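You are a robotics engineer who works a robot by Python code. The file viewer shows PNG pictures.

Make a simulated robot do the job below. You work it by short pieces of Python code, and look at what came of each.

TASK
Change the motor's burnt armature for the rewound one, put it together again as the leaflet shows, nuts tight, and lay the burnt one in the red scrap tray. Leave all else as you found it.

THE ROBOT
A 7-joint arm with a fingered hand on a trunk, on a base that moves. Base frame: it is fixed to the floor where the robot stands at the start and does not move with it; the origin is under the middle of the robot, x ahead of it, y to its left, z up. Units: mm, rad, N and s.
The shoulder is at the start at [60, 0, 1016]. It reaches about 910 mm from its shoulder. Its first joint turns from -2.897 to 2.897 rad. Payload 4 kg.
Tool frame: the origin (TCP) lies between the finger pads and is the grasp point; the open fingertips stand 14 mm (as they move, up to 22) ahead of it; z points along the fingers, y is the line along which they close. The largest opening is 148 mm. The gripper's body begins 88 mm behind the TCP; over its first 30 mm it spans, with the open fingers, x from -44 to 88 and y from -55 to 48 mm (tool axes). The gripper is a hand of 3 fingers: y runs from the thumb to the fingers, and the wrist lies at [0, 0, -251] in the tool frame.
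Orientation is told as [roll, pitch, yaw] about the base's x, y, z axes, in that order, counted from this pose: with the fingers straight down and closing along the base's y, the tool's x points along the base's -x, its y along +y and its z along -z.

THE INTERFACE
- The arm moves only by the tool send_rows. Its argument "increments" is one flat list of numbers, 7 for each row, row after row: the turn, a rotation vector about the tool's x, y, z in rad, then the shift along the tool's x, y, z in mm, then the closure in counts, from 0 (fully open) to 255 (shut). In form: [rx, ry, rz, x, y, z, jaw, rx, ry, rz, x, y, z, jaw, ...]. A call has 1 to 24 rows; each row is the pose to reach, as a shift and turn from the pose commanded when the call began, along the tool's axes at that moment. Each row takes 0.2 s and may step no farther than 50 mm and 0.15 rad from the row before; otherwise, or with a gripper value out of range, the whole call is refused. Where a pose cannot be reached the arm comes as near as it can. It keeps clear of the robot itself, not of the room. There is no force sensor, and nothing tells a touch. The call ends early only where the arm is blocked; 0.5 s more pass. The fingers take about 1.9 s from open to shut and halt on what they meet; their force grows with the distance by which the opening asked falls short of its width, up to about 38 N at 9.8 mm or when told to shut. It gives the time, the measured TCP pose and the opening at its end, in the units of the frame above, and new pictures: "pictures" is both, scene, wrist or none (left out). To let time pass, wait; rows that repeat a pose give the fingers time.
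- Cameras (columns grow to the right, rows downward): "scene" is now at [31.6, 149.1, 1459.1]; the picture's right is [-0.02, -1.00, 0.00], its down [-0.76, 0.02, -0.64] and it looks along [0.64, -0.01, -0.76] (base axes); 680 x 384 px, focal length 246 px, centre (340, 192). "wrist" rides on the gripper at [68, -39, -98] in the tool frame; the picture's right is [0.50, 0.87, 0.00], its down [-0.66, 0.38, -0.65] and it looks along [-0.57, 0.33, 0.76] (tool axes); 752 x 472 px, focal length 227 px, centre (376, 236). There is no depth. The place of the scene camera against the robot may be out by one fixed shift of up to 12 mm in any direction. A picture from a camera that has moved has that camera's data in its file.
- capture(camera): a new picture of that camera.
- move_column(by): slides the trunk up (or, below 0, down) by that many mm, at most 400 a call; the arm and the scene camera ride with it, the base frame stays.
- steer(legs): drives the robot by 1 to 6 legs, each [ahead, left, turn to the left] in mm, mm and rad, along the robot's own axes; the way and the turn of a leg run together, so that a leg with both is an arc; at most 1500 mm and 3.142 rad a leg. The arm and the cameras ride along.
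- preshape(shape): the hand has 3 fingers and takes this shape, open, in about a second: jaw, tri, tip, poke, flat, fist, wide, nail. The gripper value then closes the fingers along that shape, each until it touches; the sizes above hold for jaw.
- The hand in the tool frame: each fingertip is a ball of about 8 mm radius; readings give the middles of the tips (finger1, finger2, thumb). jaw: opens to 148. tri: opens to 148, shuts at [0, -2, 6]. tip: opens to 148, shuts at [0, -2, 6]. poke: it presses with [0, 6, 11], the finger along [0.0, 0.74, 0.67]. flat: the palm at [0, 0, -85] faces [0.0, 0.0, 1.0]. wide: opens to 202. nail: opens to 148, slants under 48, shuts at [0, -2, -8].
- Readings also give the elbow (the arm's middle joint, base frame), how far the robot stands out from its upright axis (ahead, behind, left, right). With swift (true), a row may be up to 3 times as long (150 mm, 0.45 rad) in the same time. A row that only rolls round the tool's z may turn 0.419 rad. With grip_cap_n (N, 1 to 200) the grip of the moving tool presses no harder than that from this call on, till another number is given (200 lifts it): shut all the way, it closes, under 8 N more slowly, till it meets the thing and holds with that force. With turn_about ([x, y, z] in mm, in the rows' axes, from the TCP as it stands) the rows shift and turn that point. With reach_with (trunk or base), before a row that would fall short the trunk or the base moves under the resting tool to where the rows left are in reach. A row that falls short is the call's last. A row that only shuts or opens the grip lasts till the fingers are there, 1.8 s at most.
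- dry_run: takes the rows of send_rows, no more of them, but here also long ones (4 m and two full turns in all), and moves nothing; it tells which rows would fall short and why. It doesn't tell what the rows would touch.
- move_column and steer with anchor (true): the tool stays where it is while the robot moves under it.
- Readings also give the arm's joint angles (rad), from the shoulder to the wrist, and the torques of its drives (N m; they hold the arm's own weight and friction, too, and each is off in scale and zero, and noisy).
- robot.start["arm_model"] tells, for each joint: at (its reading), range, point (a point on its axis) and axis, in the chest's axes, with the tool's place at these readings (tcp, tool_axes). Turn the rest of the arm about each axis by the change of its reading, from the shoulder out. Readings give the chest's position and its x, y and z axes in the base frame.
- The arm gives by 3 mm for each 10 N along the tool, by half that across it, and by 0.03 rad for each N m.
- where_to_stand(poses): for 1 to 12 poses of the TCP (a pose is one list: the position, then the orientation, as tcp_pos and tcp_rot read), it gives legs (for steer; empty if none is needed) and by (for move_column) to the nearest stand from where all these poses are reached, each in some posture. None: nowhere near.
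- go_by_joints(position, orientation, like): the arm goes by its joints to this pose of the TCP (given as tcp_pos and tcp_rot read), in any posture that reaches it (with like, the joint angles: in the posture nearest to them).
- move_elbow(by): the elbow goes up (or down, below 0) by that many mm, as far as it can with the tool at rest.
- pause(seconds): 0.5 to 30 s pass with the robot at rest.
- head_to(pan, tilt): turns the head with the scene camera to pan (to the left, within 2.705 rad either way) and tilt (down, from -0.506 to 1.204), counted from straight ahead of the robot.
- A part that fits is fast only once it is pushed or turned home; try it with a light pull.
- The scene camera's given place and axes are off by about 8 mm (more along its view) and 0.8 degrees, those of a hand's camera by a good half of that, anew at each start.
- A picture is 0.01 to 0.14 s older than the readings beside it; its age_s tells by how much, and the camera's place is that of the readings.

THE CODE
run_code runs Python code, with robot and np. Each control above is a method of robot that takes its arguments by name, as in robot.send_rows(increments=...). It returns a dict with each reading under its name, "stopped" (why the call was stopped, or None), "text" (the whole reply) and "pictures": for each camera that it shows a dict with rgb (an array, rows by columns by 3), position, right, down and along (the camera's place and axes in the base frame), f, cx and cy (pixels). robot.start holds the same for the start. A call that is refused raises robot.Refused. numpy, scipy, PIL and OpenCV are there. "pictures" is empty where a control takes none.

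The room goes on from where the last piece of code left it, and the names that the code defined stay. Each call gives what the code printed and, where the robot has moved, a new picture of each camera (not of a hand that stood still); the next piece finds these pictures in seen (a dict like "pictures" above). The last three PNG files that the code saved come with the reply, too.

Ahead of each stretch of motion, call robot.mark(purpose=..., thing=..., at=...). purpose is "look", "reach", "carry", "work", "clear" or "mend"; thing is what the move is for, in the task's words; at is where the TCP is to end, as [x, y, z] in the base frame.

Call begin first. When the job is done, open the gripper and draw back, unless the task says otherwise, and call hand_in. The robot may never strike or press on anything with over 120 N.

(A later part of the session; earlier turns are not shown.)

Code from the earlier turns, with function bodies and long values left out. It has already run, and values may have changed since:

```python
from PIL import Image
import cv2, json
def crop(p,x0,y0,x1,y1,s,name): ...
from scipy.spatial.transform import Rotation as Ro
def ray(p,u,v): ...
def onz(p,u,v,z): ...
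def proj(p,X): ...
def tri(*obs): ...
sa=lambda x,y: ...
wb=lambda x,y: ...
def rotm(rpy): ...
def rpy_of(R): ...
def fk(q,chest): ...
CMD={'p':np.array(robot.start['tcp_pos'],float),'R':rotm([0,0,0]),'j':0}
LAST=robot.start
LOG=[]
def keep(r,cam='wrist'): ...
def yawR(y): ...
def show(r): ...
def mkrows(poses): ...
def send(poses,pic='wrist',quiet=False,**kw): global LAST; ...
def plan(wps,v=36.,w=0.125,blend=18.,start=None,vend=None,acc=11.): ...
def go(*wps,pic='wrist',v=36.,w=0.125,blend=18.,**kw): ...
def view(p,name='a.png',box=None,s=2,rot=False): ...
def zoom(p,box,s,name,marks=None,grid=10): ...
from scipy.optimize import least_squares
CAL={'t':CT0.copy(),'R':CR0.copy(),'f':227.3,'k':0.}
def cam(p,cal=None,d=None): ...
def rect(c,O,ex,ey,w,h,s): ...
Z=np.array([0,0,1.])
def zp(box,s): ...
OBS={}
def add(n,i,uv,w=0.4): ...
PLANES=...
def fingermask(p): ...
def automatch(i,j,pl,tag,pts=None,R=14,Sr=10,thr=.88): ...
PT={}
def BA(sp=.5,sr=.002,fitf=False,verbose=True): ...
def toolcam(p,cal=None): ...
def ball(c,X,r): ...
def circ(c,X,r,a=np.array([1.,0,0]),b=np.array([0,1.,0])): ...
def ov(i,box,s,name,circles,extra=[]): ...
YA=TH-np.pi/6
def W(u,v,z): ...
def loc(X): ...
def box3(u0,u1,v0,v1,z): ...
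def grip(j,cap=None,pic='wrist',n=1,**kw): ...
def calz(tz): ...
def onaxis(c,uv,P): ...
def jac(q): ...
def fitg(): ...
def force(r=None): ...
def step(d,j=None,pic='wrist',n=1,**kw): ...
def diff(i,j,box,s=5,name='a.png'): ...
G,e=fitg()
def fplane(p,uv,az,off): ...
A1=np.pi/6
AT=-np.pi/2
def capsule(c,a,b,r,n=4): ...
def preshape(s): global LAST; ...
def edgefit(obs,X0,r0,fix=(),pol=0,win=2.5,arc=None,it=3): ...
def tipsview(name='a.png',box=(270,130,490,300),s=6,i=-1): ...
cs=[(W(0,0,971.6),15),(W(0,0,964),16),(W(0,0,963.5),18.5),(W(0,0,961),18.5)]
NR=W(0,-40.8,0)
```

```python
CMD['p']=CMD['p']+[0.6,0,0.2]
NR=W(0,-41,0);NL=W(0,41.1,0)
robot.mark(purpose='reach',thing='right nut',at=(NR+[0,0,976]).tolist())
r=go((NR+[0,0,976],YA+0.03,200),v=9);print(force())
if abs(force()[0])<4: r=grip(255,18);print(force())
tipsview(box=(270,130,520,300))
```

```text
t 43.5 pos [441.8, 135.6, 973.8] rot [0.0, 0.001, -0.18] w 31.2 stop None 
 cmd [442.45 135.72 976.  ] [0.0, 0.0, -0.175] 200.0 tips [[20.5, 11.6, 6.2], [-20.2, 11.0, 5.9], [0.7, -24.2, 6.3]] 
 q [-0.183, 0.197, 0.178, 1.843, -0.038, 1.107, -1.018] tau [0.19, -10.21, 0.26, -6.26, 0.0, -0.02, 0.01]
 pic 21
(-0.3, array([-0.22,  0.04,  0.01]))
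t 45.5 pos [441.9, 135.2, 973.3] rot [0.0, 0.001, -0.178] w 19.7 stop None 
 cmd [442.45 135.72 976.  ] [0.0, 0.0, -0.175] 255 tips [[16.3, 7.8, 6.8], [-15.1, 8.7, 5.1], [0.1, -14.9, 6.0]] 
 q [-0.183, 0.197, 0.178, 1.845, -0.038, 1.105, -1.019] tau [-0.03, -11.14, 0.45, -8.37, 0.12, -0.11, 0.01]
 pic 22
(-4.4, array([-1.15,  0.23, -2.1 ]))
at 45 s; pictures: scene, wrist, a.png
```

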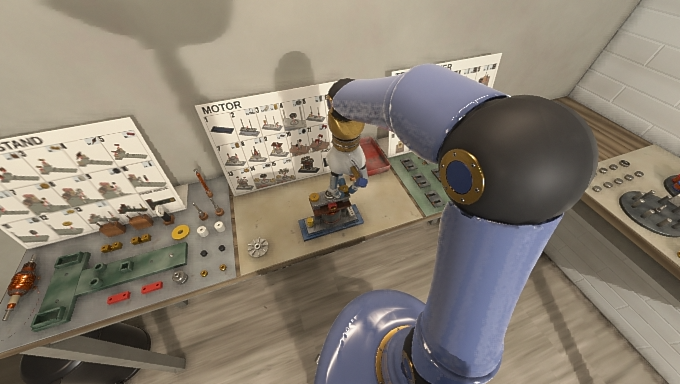

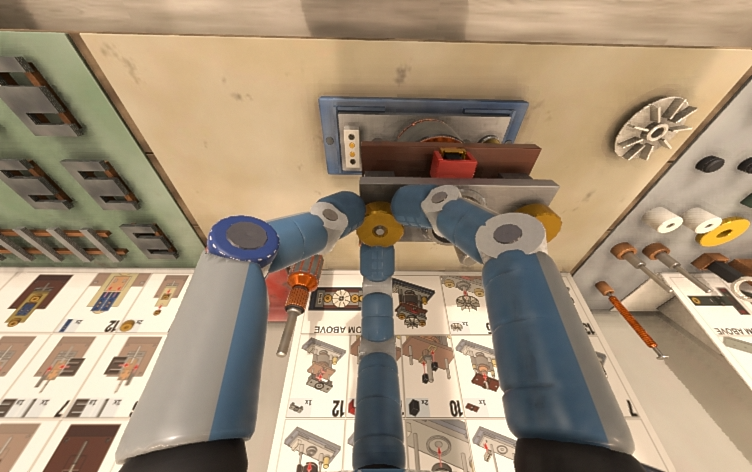

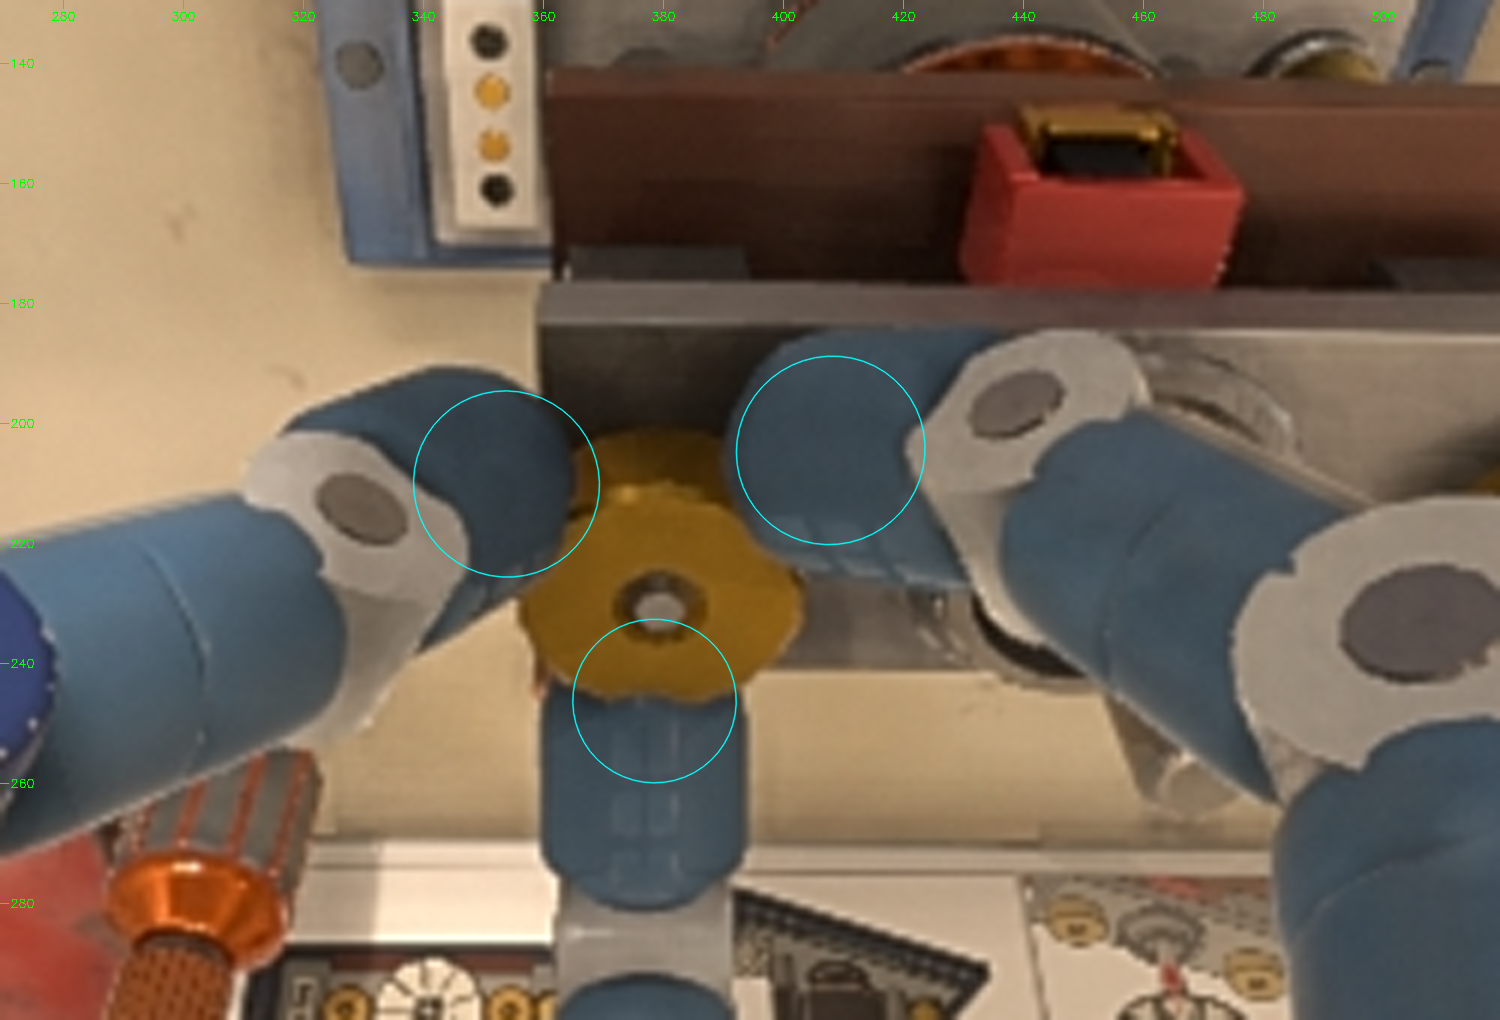

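```python
def locate(i=-1,refs=None,verbose=True,sp=1.0):
    """pose of picture i from landmarks (PT) seen in earlier pictures"""
    i=i%len(LOG);p=LOG[i];c=cam(p);Xs=[];uvs=[]
    g=lambda q:q.setdefault('g',(lambda a:cv2.GaussianBlur(a,(0,0),.7)-cv2.GaussianBlur(a,(0,0),4))(np.log(cv2.cvtColor(q['rgb'],cv2.COLOR_RGB2GRAY).astype(np.float32)+15)))
    R=7;Sr=5;gi=g(p);yy,xx=np.mgrid[-R:R+1,-R:R+1]
    for n,X in PT.items():
        if not n.startswith(('leaf','mat')) or len(OBS[n])<2: continue
        if (X-c['position'])@c['along']<30: continue
        u=proj(c,X);x,y=np.round(u).astype(int)
        if not(R+Sr<x<752-R-Sr-1 and R+Sr<y<472-R-Sr-1): continue
        P=PLANES['leaf' if n[0]=='l' else 'mat'];N=np.cross(P['ex'],P['ey'])
        if abs((X-P['O'])@N)>25: continue
        j=min(OBS[n],key=lambda k:np.linalg.norm(LOG[k]['tp']-p['tp'])+(1e6 if k==i else 0));cj=cam(LOG[j])
        d=c['along']+c['right']*((u[0]+xx-375.5)/c['f'])[...,None]+c['down']*((u[1]+yy-235.5)/c['f'])[...,None]
        Y=c['position']+d*(((X-c['position'])@N)/(d@N))[...,None];m=proj(cj,Y).astype(np.float32)
        T=cv2.remap(g(LOG[j]),m[...,0],m[...,1],cv2.INTER_CUBIC)
        cc=cv2.matchTemplate(gi[y-R-Sr:y+R+Sr+1,x-R-Sr:x+R+Sr+1],T,cv2.TM_CCOEFF_NORMED);b,a=np.unravel_index(cc.argmax(),cc.shape)
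        if cc.max()<.85 or min(a,b)<1 or max(a,b)>2*Sr-1: continue
        gr=np.array([cc[b,a+1]-cc[b,a-1],cc[b+1,a]-cc[b-1,a]])/2;h=(cc[b+1,a+1]+cc[b-1,a-1]-cc[b+1,a-1]-cc[b-1,a+1])/4
        H=np.array([[cc[b,a+1]+cc[b,a-1]-2*cc[b,a],h],[h,cc[b+1,a]+cc[b-1,a]-2*cc[b,a]]])
        if np.linalg.eigvalsh(-H)[0]<.05: continue
        Xs.append(X);uvs.append(np.array([x,y])-np.linalg.solve(H,gr)+[a-Sr,b-Sr])
    if len(Xs)<8:
        print(' locate: few',len(Xs));return p['tp']
    Xs=np.array(Xs);uvs=np.array(uvs);sc=np.array([1,1,1,.01,.01,.01])
    def res(x):
        e=(proj(cam(p,d=x*sc),Xs)-uvs)/.3;n=np.linalg.norm(e,axis=1,keepdims=True)+1e-9
        return np.r_[(e*np.sqrt(np.log1p(n**2/2)*2)/n).ravel(),x/[sp,sp,sp,.2,.2,.2]]
    o=least_squares(res,np.zeros(6));p['d']=o.x*sc
    e=np.linalg.norm(proj(cam(p),Xs)-uvs,axis=1);T=p['tp']+p['d'][:3];Rt=Ro.from_rotvec(p['d'][3:]).as_matrix()@rotm(p['tr'])
    p['T']=T;p['Rt']=Rt
    if verbose: print(' pic',i,'n',len(Xs),'err',np.round(np.median(e),2),'TCP loc',loc(T),'minus cmd',loc(T)-loc(p['cp']),'rpy',np.round(rpy_of(Rt),4).tolist())
    return T
for i in(11,12,20,21,22): locate(i)
c=cam(LOG[22]);Rt=LOG[22]['Rt'];print([loc(LOG[22]['T']+Rt@t) for t in LOG[22]['tips']])
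ov(22,(320,180,440,270),10,'a.png',[(NR+[0,0,975.5],12.4),(NR+[0,0,966],12.4)])
```

```text
pic 11 n 981 err 0.17 TCP loc [  1.7   -0.48 975.05] minus cmd [ 1.2  -0.68  0.05] rpy [-0.0002, 0.0012, -0.2048]
 pic 12 n 934 err 0.16 TCP loc [  1.75   0.29 978.38] minus cmd [1.25 0.09 3.38] rpy [0.0013, -0.0006, -0.2042]
 pic 20 n 777 err 0.21 TCP loc [  0.59 -40.88 997.47] minus cmd [ 0.59 -0.08 -0.53] rpy [-0.0004, 0.0005, -0.2047]
 pic 21 n 711 err 0.26 TCP loc [ -0.35 -40.75 975.59] minus cmd [-0.35  0.25 -0.41] rpy [-0.0011, 0.0026, -0.1784]
 pic 22 n 663 err 0.26 TCP loc [ -0.37 -41.21 975.06] minus cmd [-0.37 -0.21 -0.94] rpy [-0.0009, 0.0027, -0.1772]
[array([-11.01, -26.59, 968.3 ]), array([ 17.04, -40.75, 969.91]), array([ -7.57, -54.26, 969.08])]
at 45 s; pictures: a.png
```

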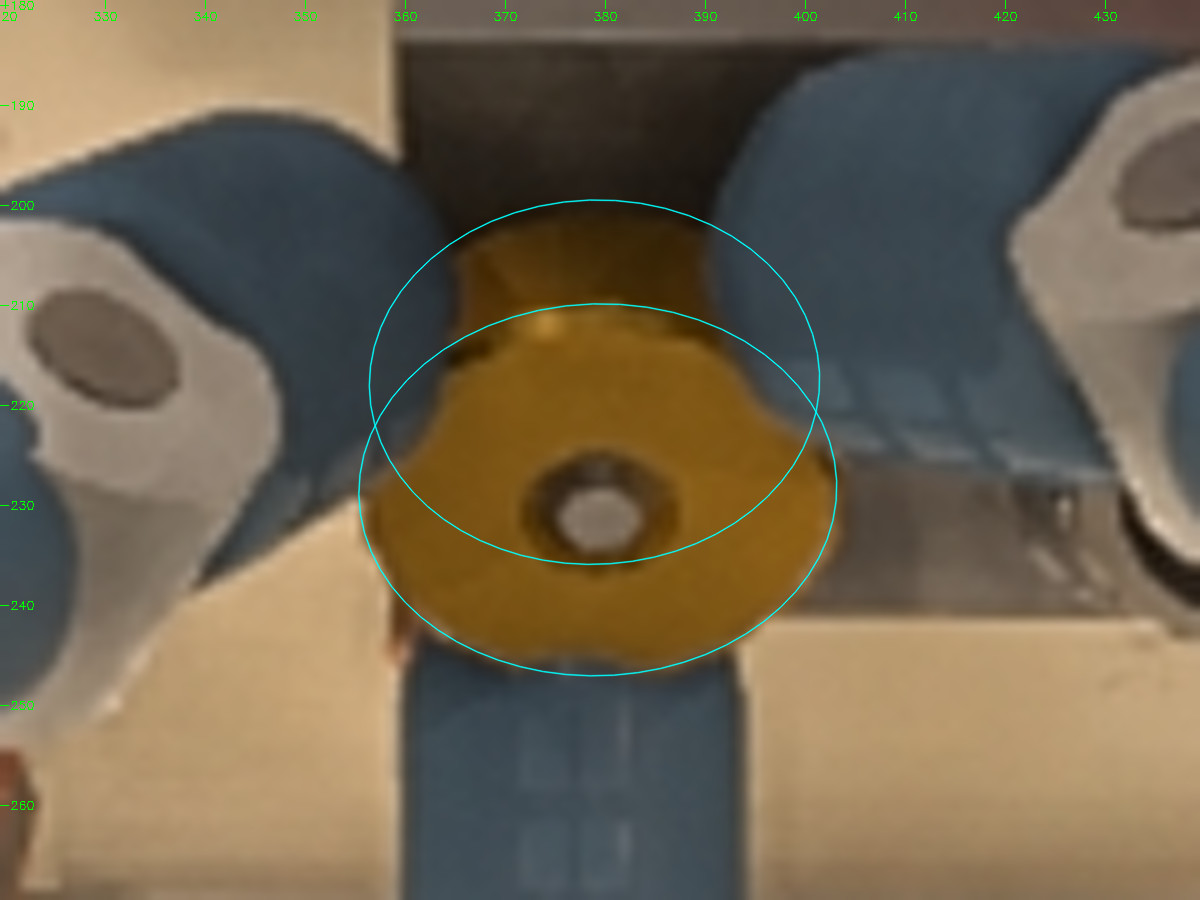

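```python
def rolls(p,y0,y1,j,n=4,dz=0):
    f=np.array({3:[.3,.7,1],4:[.18,.5,.82,1],5:[.12,.35,.65,.88,1],6:[.08,.26,.5,.74,.92,1]}[n])
    return [(np.array(p)+[0,0,dz*k],yawR(y0+(y1-y0)*k),j) for k in f]
robot.mark(purpose='work',thing='right nut',at=(NR+[0,0,976]).tolist())
r=send(rolls(NR+[0,0,976],YA+.03,YA+1.08,255,5));print(force())
locate()
tipsview(box=(250,110,520,300))
```

```text
t 46.8 pos [442.9, 135.3, 976.2] rot [-0.002, 0.003, 0.878] w 18.9 stop None 
 cmd [442.45 135.72 976.  ] [0.0, 0.0, 0.875] 255 tips [[14.1, 9.1, 4.7], [-16.8, 6.7, 6.3], [0.1, -14.9, 6.0]] 
 q [-0.079, 0.204, 0.298, 1.84, -0.068, 1.112, -2.046] tau [-0.17, -11.39, 1.24, -7.61, 0.14, 0.47, 0.01]
 pic 23
(-4.2, array([-1.54,  0.81, -1.34]))
 pic 23 n 509 err 0.38 TCP loc [ -0.42 -41.64 975.66] minus cmd [-0.42 -0.64 -0.34] rpy [0.0036, 0.0038, 0.8737]
at 47 s; pictures: scene, wrist, a.png
```

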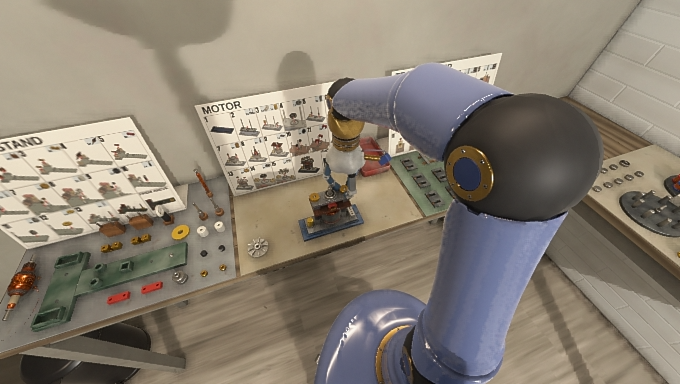

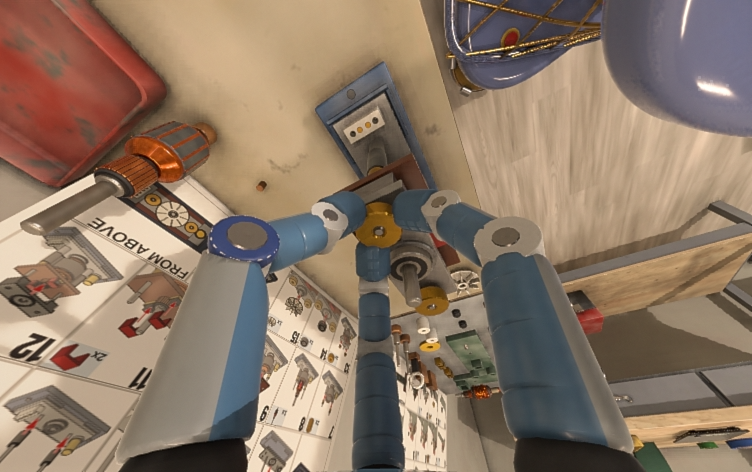

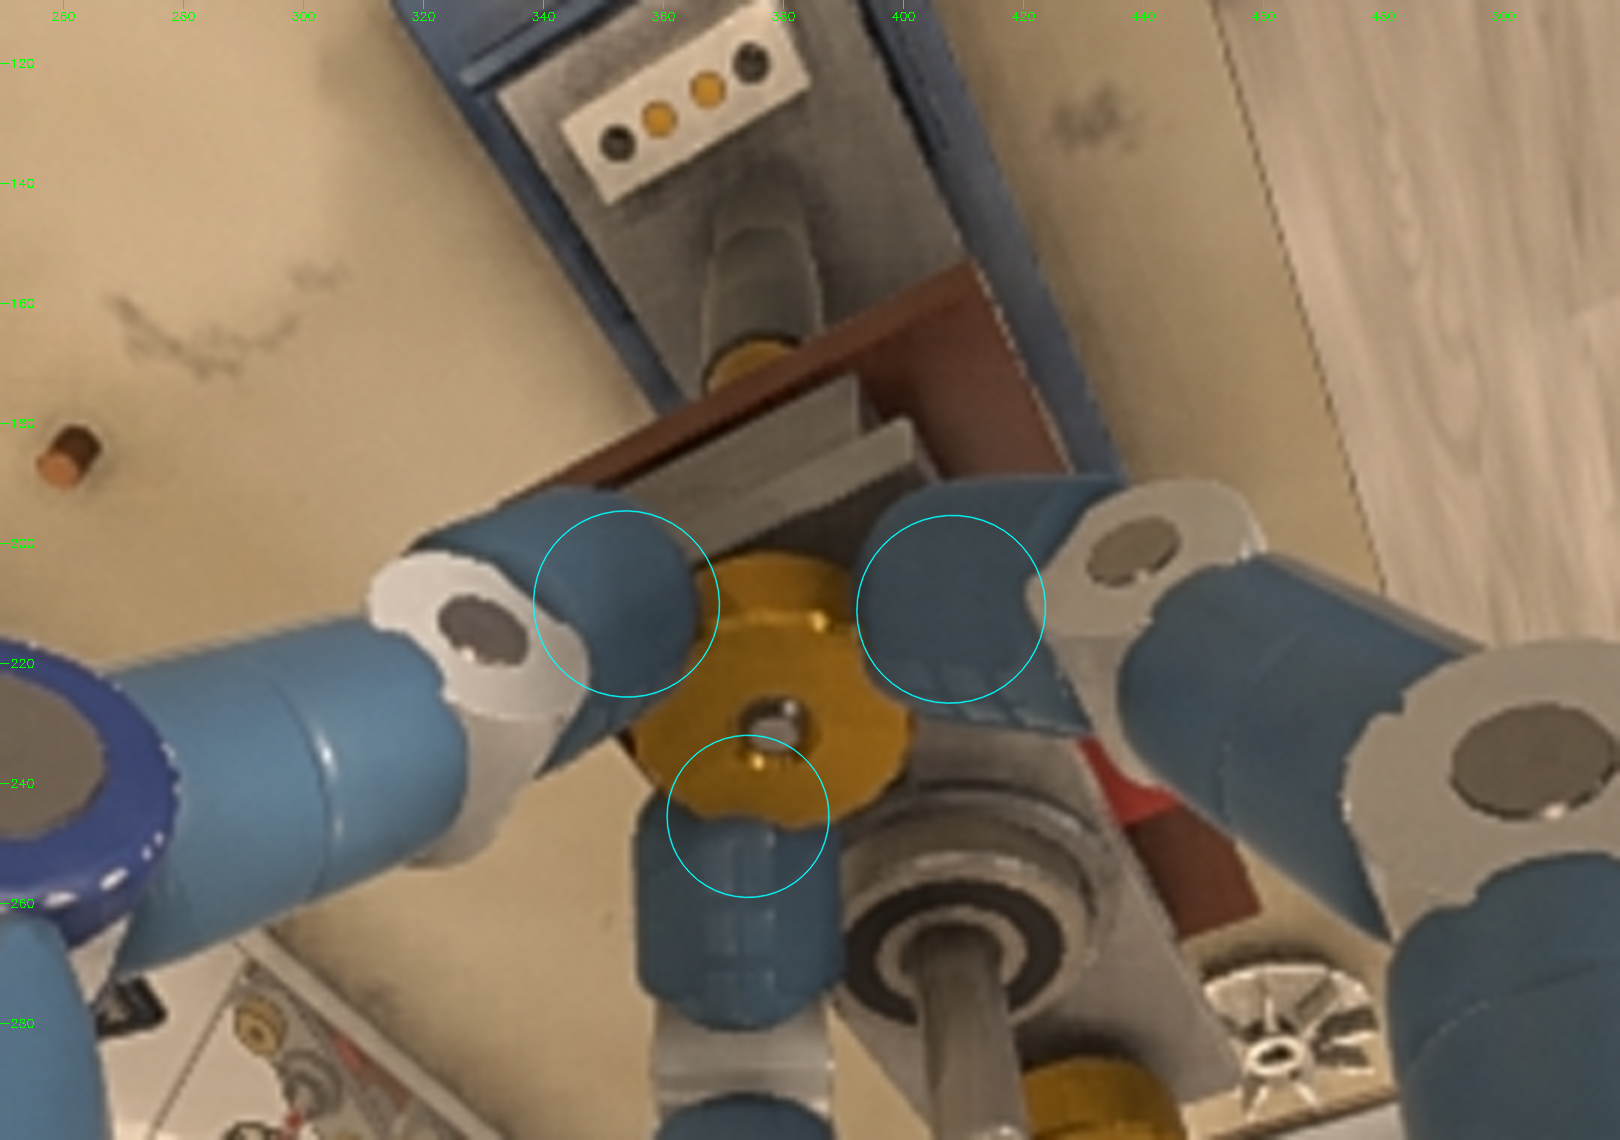

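```python
for pl in PLANES:
    for i,j in[(14,23),(20,23),(6,23),(20,22),(3,20)]: print(pl,i,j,automatch(i,j,pl,'',thr=.85))
z23=zp((250,110),6)
add('t1',23,z23(751,62));add('t4',23,z23(618,143));add('peg',23,z23(62,466),.6)
z22=zp((270,130),6);add('t1',22,z22(490,42));add('t4',22,z22(496,189));add('scrR',22,z22(358,65))
BA(sp=.7,verbose=False);print(CAL['t'],[ (n,loc(PT[n])) for n in('shaft','nutL','nutR','t1','t4','peg','new','brFL','brFR')])
for i in(20,22,23): print(i,loc(LOG[i]['tp']+LOG[i]['d'][:3])-loc(LOG[i]['cp']),LOG[i]['d'][3:]*1000)
diff(22,23,(350,195,410,255),12,'a.png')
ov(23,(340,190,420,260),12,'b.png',[(NR+[0,0,975.5],12.4),(NR+[0,0,975.5],3.6),(NR+[0,0,975.5],2.2)])
ov(22,(340,190,420,260),12,'c.png',[(NR+[0,0,975.5],12.4),(NR+[0,0,975.5],3.6),(NR+[0,0,975.5],2.2)])
```

```text
leaf 14 23 63
leaf 20 23 27
leaf 6 23 72
leaf 20 22 102
leaf 3 20 82
mat 14 23 8
mat 20 23 13
mat 6 23 1
mat 20 22 74
mat 3 20 55
[ 64.63 -38.6  -92.01] [('shaft', array([ -0.05,   0.63, 994.97])), ('nutL', array([ -0.23,  42.13, 975.13])), ('nutR', array([ -0.17, -40.06, 976.31])), ('t1', array([-10.77, -63.01, 861.05])), ('t4', array([ 11.18, -62.93, 861.16])), ('peg', array([140.26, -58.08, 835.67])), ('new', array([ 147.6 , -126.42,  977.96])), ('brFL', array([-19.65,  52.59, 960.68])), ('brFR', array([-19.17, -51.04, 961.32]))]
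20 [ 0.63 -0.23 -0.54] [0.51 0.01 0.26]
22 [-0.35 -0.32 -1.12] [-0.34  0.37  0.49]
23 [ 0.17 -0.52 -0.33] [ 0.83  1.69 -3.06]
at 47 s; pictures: a.png, b.png, c.png
```

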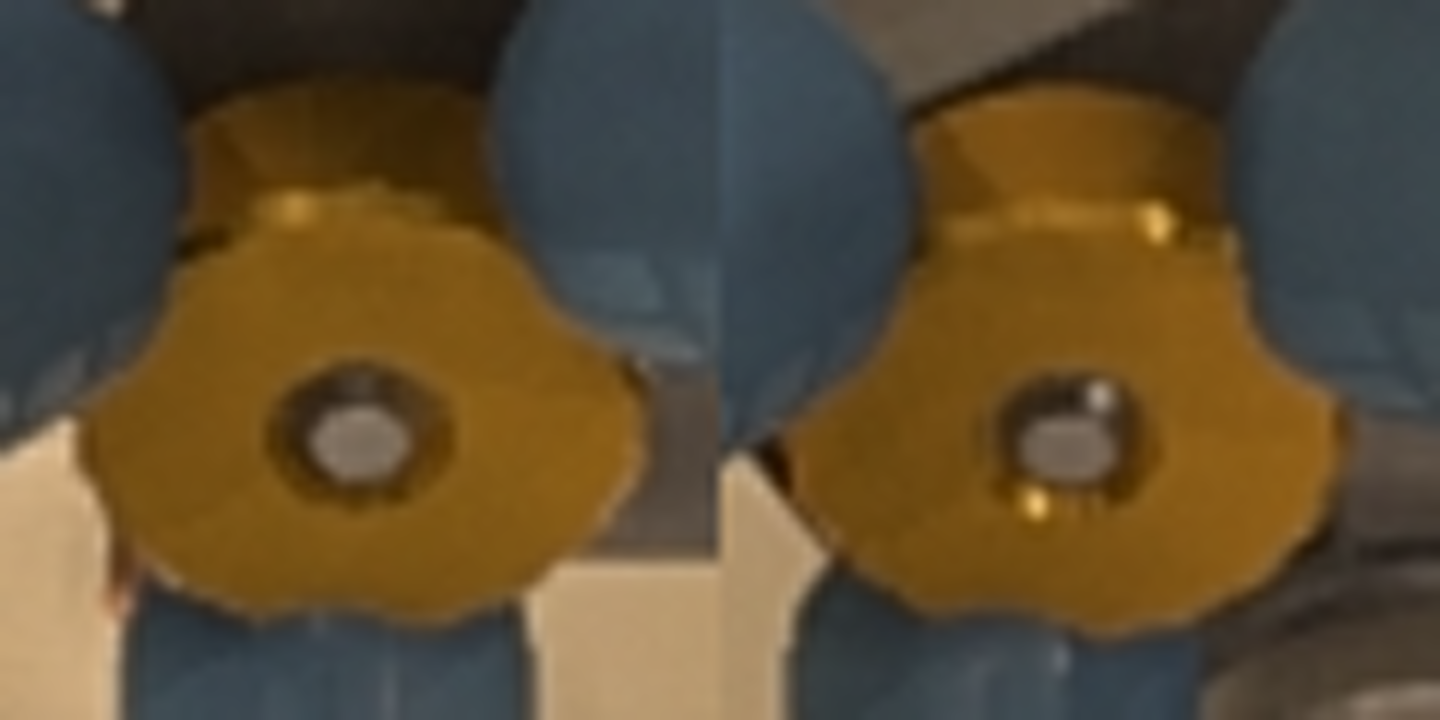

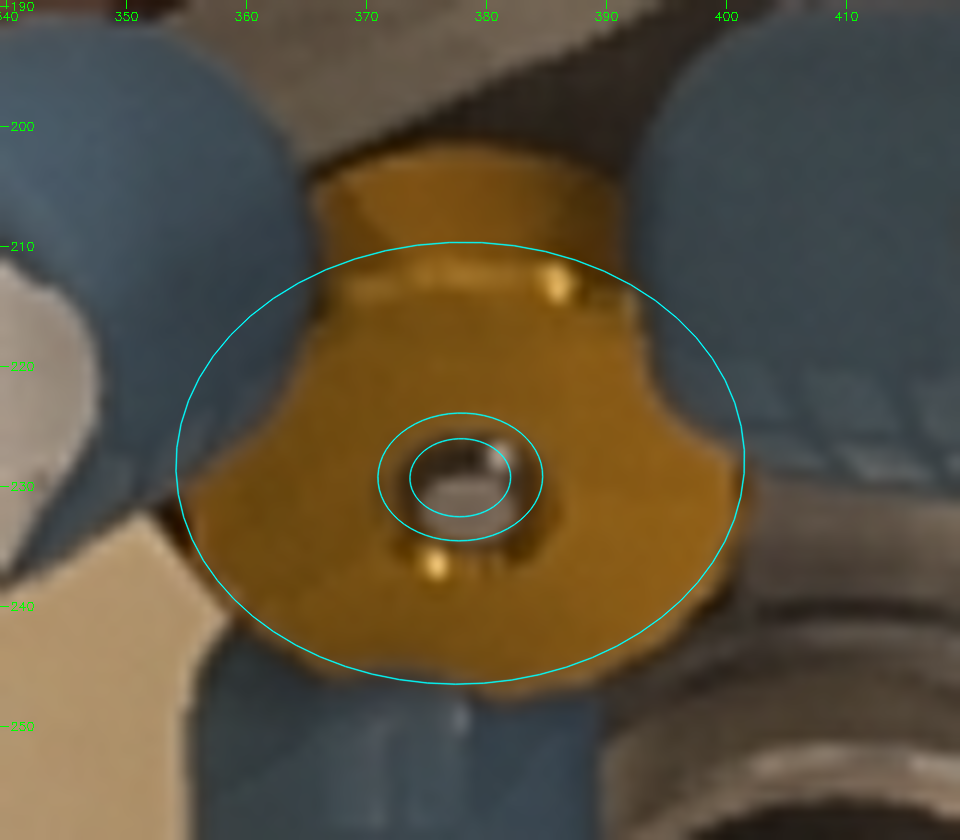

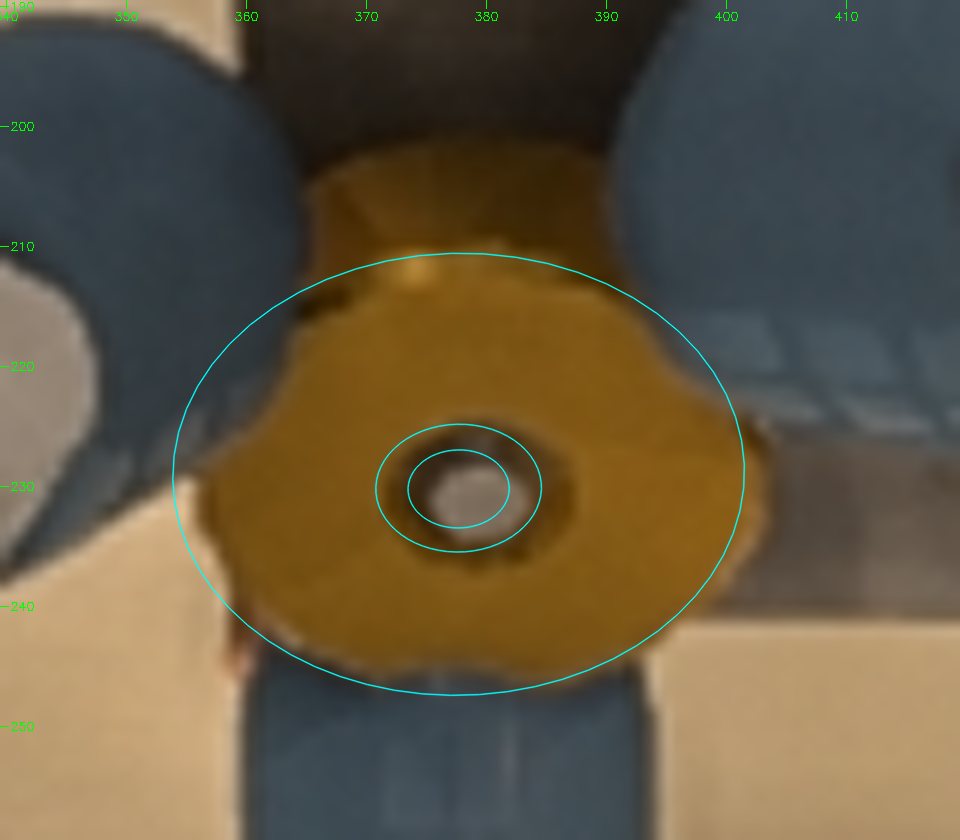

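```python
C=W(-0.15,0.95,0);NR=W(0,-41.1,0);NL=W(0,41.1,0);print(C)
p=LOG[23]
for off in(8,10):
    print(off,'th pin',fplane(p,z23(483,630),AT,off),'outer',[fplane(p,z23(*q),AT,off) for q in[(368,595),(385,563),(430,551),(490,565),(560,620),(590,680),(540,720)]],'knuckle',fplane(p,(245,234),AT,off+3))
    print(off,'f1 pin',fplane(p,z23(1132,551),A1,off),'outer',[fplane(p,z23(*q),A1,off) for q in[(1262,548),(1245,505),(1190,480),(1120,495),(1028,595),(1065,635)]],'knuckle',fplane(p,(507,234),A1,off+3))
zoom(LOG[23],(200,170,380,290),8,'a.png')
```

```text
[429.15 175.51   0.  ]
8 th pin [ 27.23 -15.53] outer [array([ 35.11, -17.02]), array([ 34.8 , -12.93]), array([32.2, -9.4]), array([27.87, -7.9 ]), array([ 22.  , -10.69]), array([ 19.1 , -15.95]), array([ 22.15, -22.21])] knuckle [ 49.42 -43.72]
8 f1 pin [ 33.86 -11.21] outer [array([ 41.39, -16.86]), array([ 41.71, -11.75]), array([39.29, -6.24]), array([34.52, -4.16]), array([ 26.14, -10.87]), array([ 27.82, -16.91])] knuckle [ 48.01 -43.57]
10 th pin [ 27.63 -18.23] outer [array([ 35.24, -19.67]), array([ 34.93, -15.73]), array([ 32.43, -12.32]), array([ 28.25, -10.88]), array([ 22.58, -13.56]), array([ 19.79, -18.63]), array([ 22.73, -24.67])] knuckle [ 49.01 -45.52]
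10 f1 pin [ 33.96 -14.01] outer [array([ 41.23, -19.46]), array([ 41.53, -14.53]), array([39.2 , -9.21]), array([34.59, -7.21]), array([ 26.5 , -13.68]), array([ 28.13, -19.51])] knuckle [ 47.6  -45.34]
at 47 s; pictures: a.png
```

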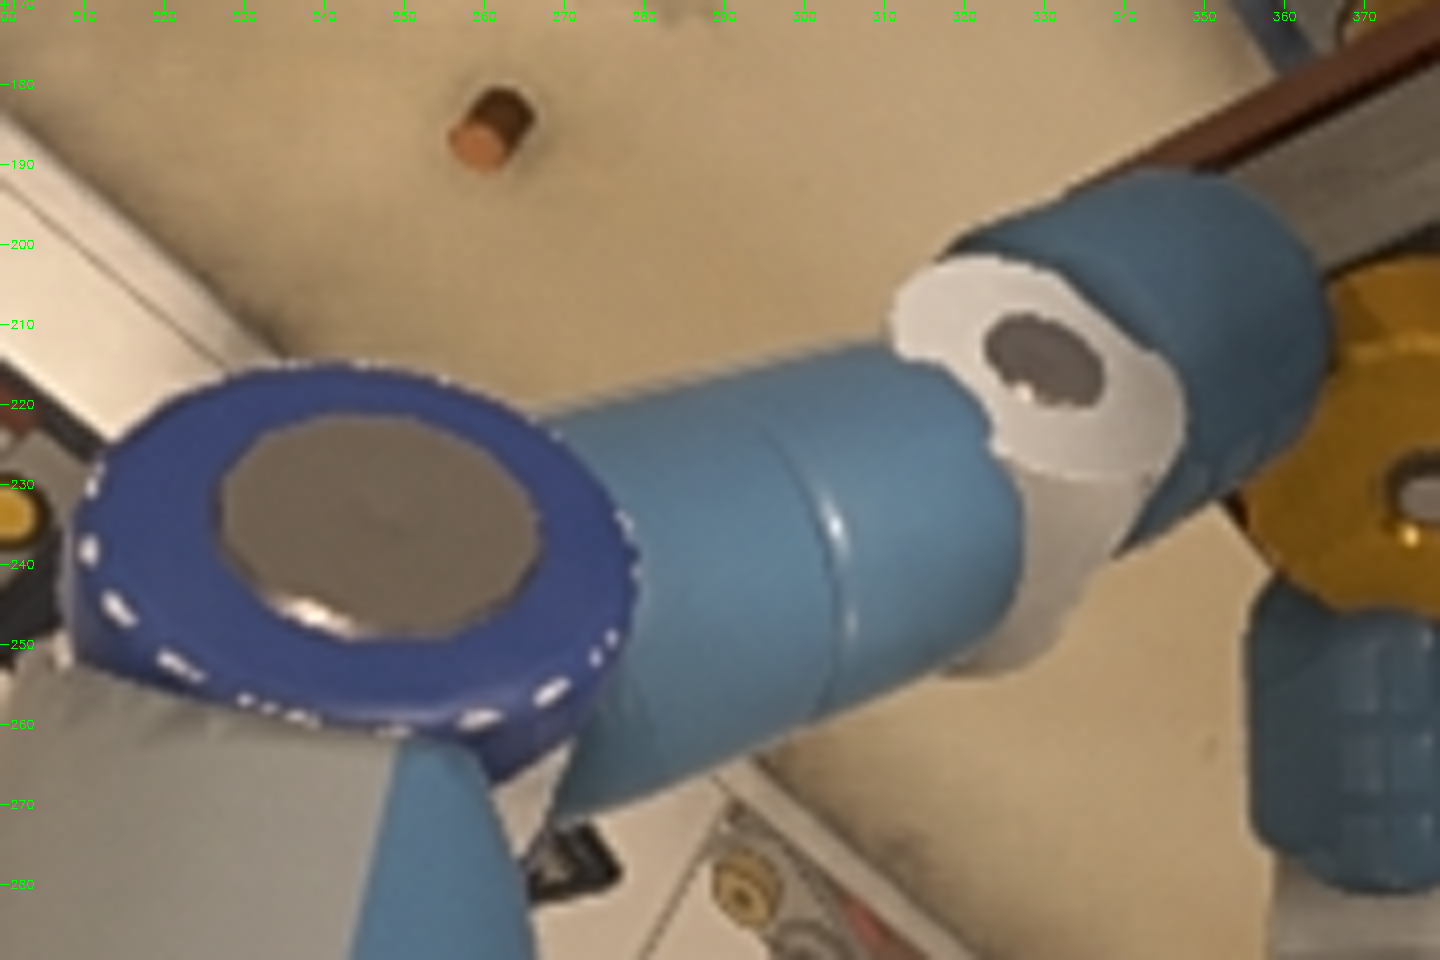

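```python
JO=206
def stroke(P,y0,y1,z,dz,pic=None,cap=18,jo=JO):
    ycur=rpy_of(CMD['R'])[2];p=CMD['p'].copy();q=P+[0,0,z]
    rows=[(p,yawR(ycur),jo)]
    rows+=rolls(p,ycur,y0,jo,4,dz=z-p[2])
    rows[-1]=(q,rows[-1][1],jo)
    rows+=[(q,yawR(y0),255)]+rolls(q,y0,y1,255,5,dz=dz)
    r=send(rows,pic=pic,grip_cap_n=cap,quiet=True)
    print('t',r['clock'],'z',r['tcp_pos'][2],'cmdz',round(CMD['p'][2],1),'yaw err',round(r['tcp_rot'][2]-y1,3),'w',r['grip_width'],'tau7',r['joint torques'][6],'Fz',force()[0])
    return r
robot.mark(purpose='work',thing='right nut',at=(NR+[0,0,978]).tolist())
r=stroke(NR,YA-.07,YA+1.13,976.8,1.0,pic='wrist')
r=stroke(NR,YA-.07,YA+1.13,977.3,1.0,pic='wrist')
def strip(idx,box,s,name='a.png'):
    x0,y0,x1,y1=box
    a=np.hstack([LOG[k]['rgb'][y0:y1,x0:x1] for k in idx]);Image.fromarray(cv2.resize(a,None,fx=s,fy=s,interpolation=cv2.INTER_CUBIC)).save(name)
strip([23,-2,-1],(345,190,415,260),8)
locate(-2);locate(-1)
```

```text
pic 24
t 51.1 z 978.4 cmdz 977.8 yaw err 0.005 w 20.3 tau7 -0.05 Fz -1.1
 pic 25
t 55.9 z 979.8 cmdz 978.3 yaw err -0.002 w 21.4 tau7 0.04 Fz -1.7
 pic 24 n 600 err 0.22 TCP loc [  0.03 -41.22 977.76] minus cmd [ 0.03 -0.12 -0.04] rpy [-0.0018, 0.0023, 0.9287]
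 pic 25 n 606 err 0.22 TCP loc [ -0.4  -40.71 979.48] minus cmd [-0.4   0.39  1.18] rpy [0.0014, 0.003, 0.9209]
at 56 s; pictures: scene, wrist, a.png
```

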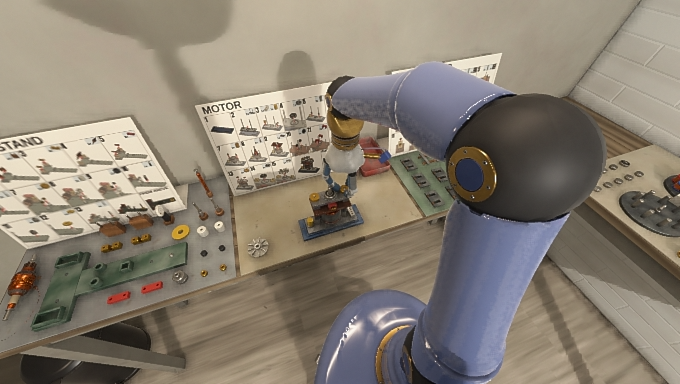

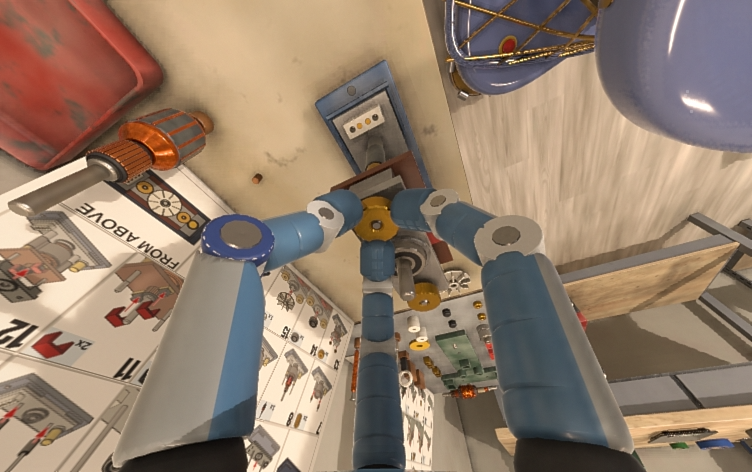

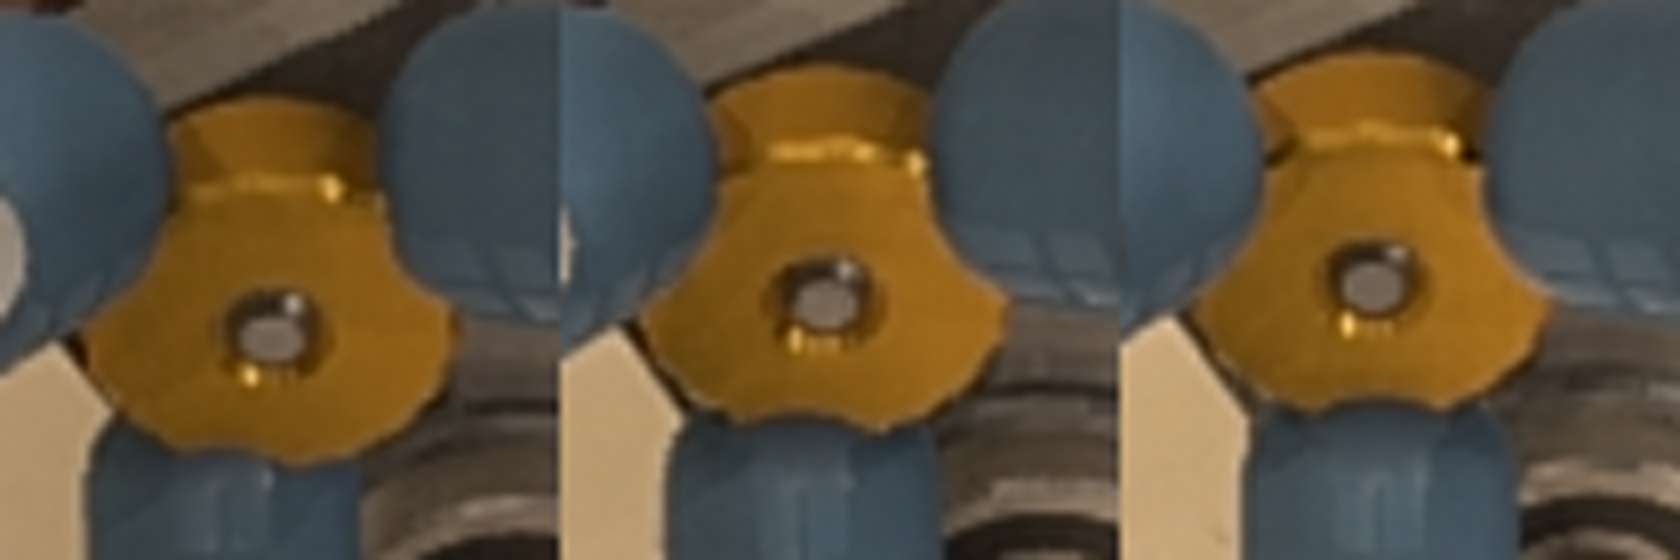

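```python
def nutrect(i,P,z,s=14,h=17):
    c=cam(LOG[i]);a=c['right'].copy();a[2]=0;a/=np.linalg.norm(a);b=np.cross(a,Z)*-1
    if b@c['down']<0:b=-b
    I=rect(c,P+[0,0,z]-a*h-b*h,a,b,2*h,2*h,s)[0].copy();o=h*s
    cv2.line(I,(o,0),(o,2*o),(0,255,255),1);cv2.line(I,(0,o),(2*o,o),(0,255,255),1)
    cv2.circle(I,(o,o),int(12.4*s),(0,255,255),1);return I
for i in(20,22,23): locate(i)
Image.fromarray(np.vstack([np.hstack([nutrect(i,NR,975.5) for i in(20,21,22)]),np.hstack([nutrect(i,NR,975.5) for i in(23,24,25)])])).save('a.png')
```

```text
pic 20 n 1047 err 0.19 TCP loc [  0.81 -41.9  997.46] minus cmd [ 0.66 -0.15 -0.54] rpy [-0.0004, 0.0001, -0.2045]
 pic 22 n 892 err 0.21 TCP loc [ -0.02 -42.21 974.95] minus cmd [-0.17 -0.26 -1.05] rpy [-0.0007, 0.002, -0.177]
 pic 23 n 673 err 0.25 TCP loc [  0.54 -42.16 975.58] minus cmd [ 0.39 -0.21 -0.42] rpy [0.0001, 0.0037, 0.8748]
at 56 s; pictures: a.png
```

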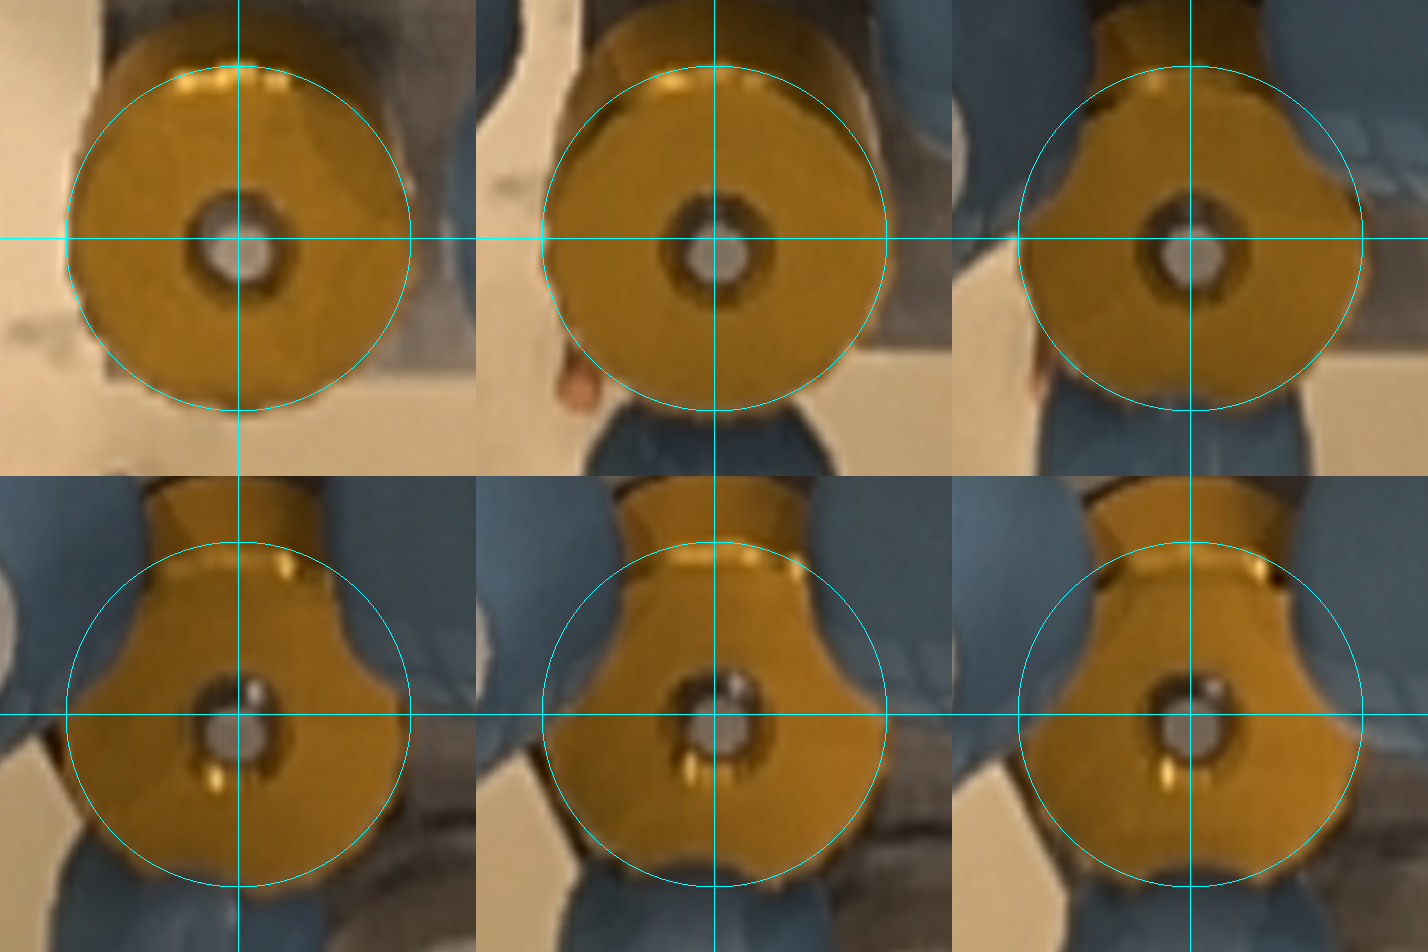

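```python
r=step([0,0,4],n=2)
locate()
Image.fromarray(np.hstack([nutrect(i,NR,975.5) for i in(25,len(LOG)-1)])).save('a.png')
```

```text
t 56.8 pos [441.9, 137.6, 983.6] rot [0.004, 0.004, 0.923] w 20.0 stop None 
 cmd [442.04 136.48 982.3 ] [0.0, 0.0, 0.925] 255 tips [[11.8, 5.8, 4.1], [-11.1, 6.7, 4.4], [0.4, -12.1, 2.2]] 
 q [-0.061, 0.197, 0.323, 1.826, -0.068, 1.136, -2.086] tau [1.38, -7.91, -0.37, -6.44, -0.61, -0.41, -0.02]
 pic 26
 Fz (2.8, array([ 1.83, -0.82, -0.12]))
 pic 26 n 610 err 0.23 TCP loc [ -0.65 -39.65 983.77] minus cmd [-0.65  1.45  1.47] rpy [0.0022, 0.0031, 0.9218]
at 57 s; pictures: scene, wrist, a.png
```

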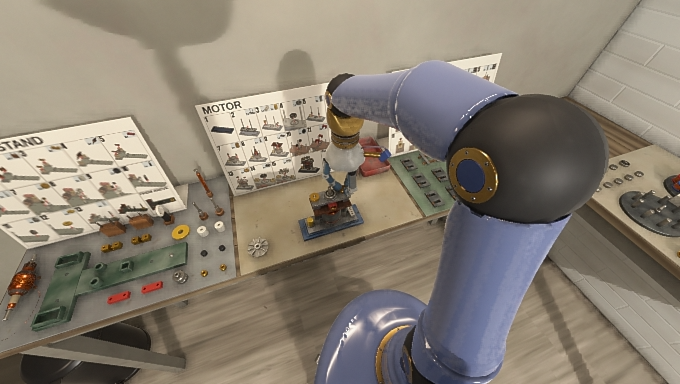

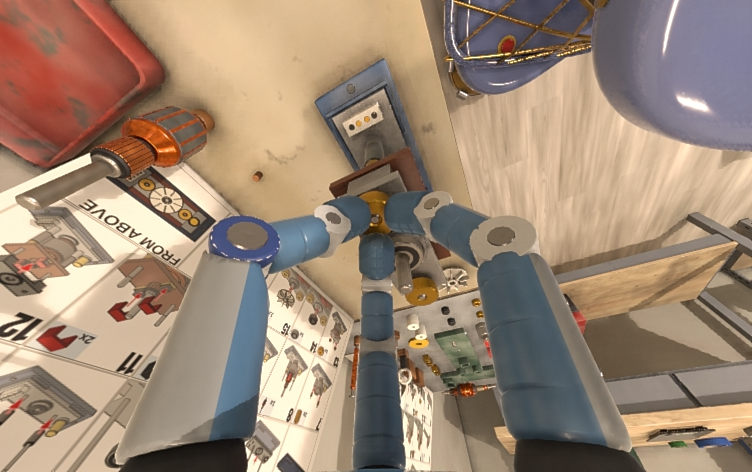

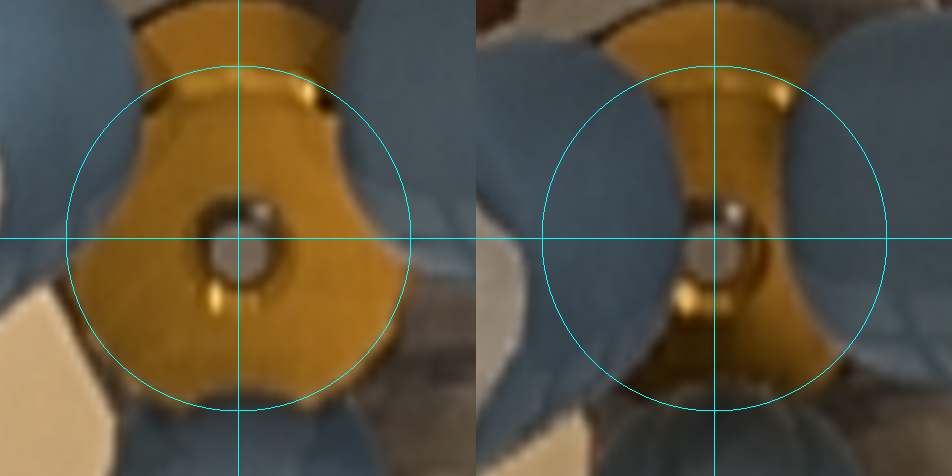

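```python
def force3(r=None):
    r=r or LAST;J=jac(r['joint angles']);t=np.array(r['joint torques'])
    e=np.array([t[i]-(J[i,0,2]*G[0]+J[i,1,2]*G[1]+(G[1+i] if i in(1,2,3) else 0)) for i in range(6)])
    w=np.array([.3,.25,.2,.2,.08,.08]);return np.round(np.linalg.lstsq(J[:6,2,:]/w[:,None],-e/w,rcond=None)[0],1)
def nutz(i,P,rad=12.4):
    c=cam(LOG[i]);e=c['position']-P;e[2]=0;e/=np.linalg.norm(e);t=np.cross(Z,e);zs=np.arange(960,985,.1);out=[]
    for a in(-.15,0,.15):
        uv=proj(c,P+rad*(e*np.cos(a)+t*np.sin(a))+zs[:,None]*Z).astype(np.float32)
        v=cv2.remap(LOG[i]['rgb'].astype(np.float32),uv[None,:,0],uv[None,:,1],cv2.INTER_LINEAR)[0]
        y=v[:,0]-v[:,2];k=np.argmax((v[:,0]-v[:,2])/(v[:,0]+5)>.62)
        g=np.gradient(y);lo=max(k-15,0);w=np.clip(g[lo:k+15],0,None);out.append((w@zs[lo:k+15])/w.sum())
    return round(float(np.median(out)),2)
print([nutz(i,NR) for i in range(20,27)])
robot.mark(purpose='work',thing='right nut',at=(NR+[0,0,978]).tolist())
send([(CMD['p'],CMD['R'],JO)],pic=None,quiet=True)
idx=[]
for k in range(3):
    r=stroke(NR,YA-.07,YA+1.13,975.5,2.5,pic='wrist');locate();idx.append(len(LOG)-1)
    z=nutz(-1,NR);print('nut bottom',z,force3())
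    if z>968.3: break
Image.fromarray(np.hstack([nutrect(i,NR,975.5) for i in idx])).save('a.png')
```

```text
[968.25, 967.57, 967.24, 967.15, 966.48, 966.93, 967.05]
Traceback (most recent call last):
  File "code45", line 19, in <module>
    r=stroke(NR,YA-.07,YA+1.13,975.5,2.5,pic='wrist');locate();idx.append(len(LOG)-1)
  File "code42", line 9, in stroke
    r=send(rows,pic=pic,grip_cap_n=cap,quiet=True)
  File "code4", line 26, in send
    r=robot.send_rows(**a);LAST=r
Refused: row 3 steps farther than a row can; nothing moved
at 58 s; pictures: scene, wrist
```

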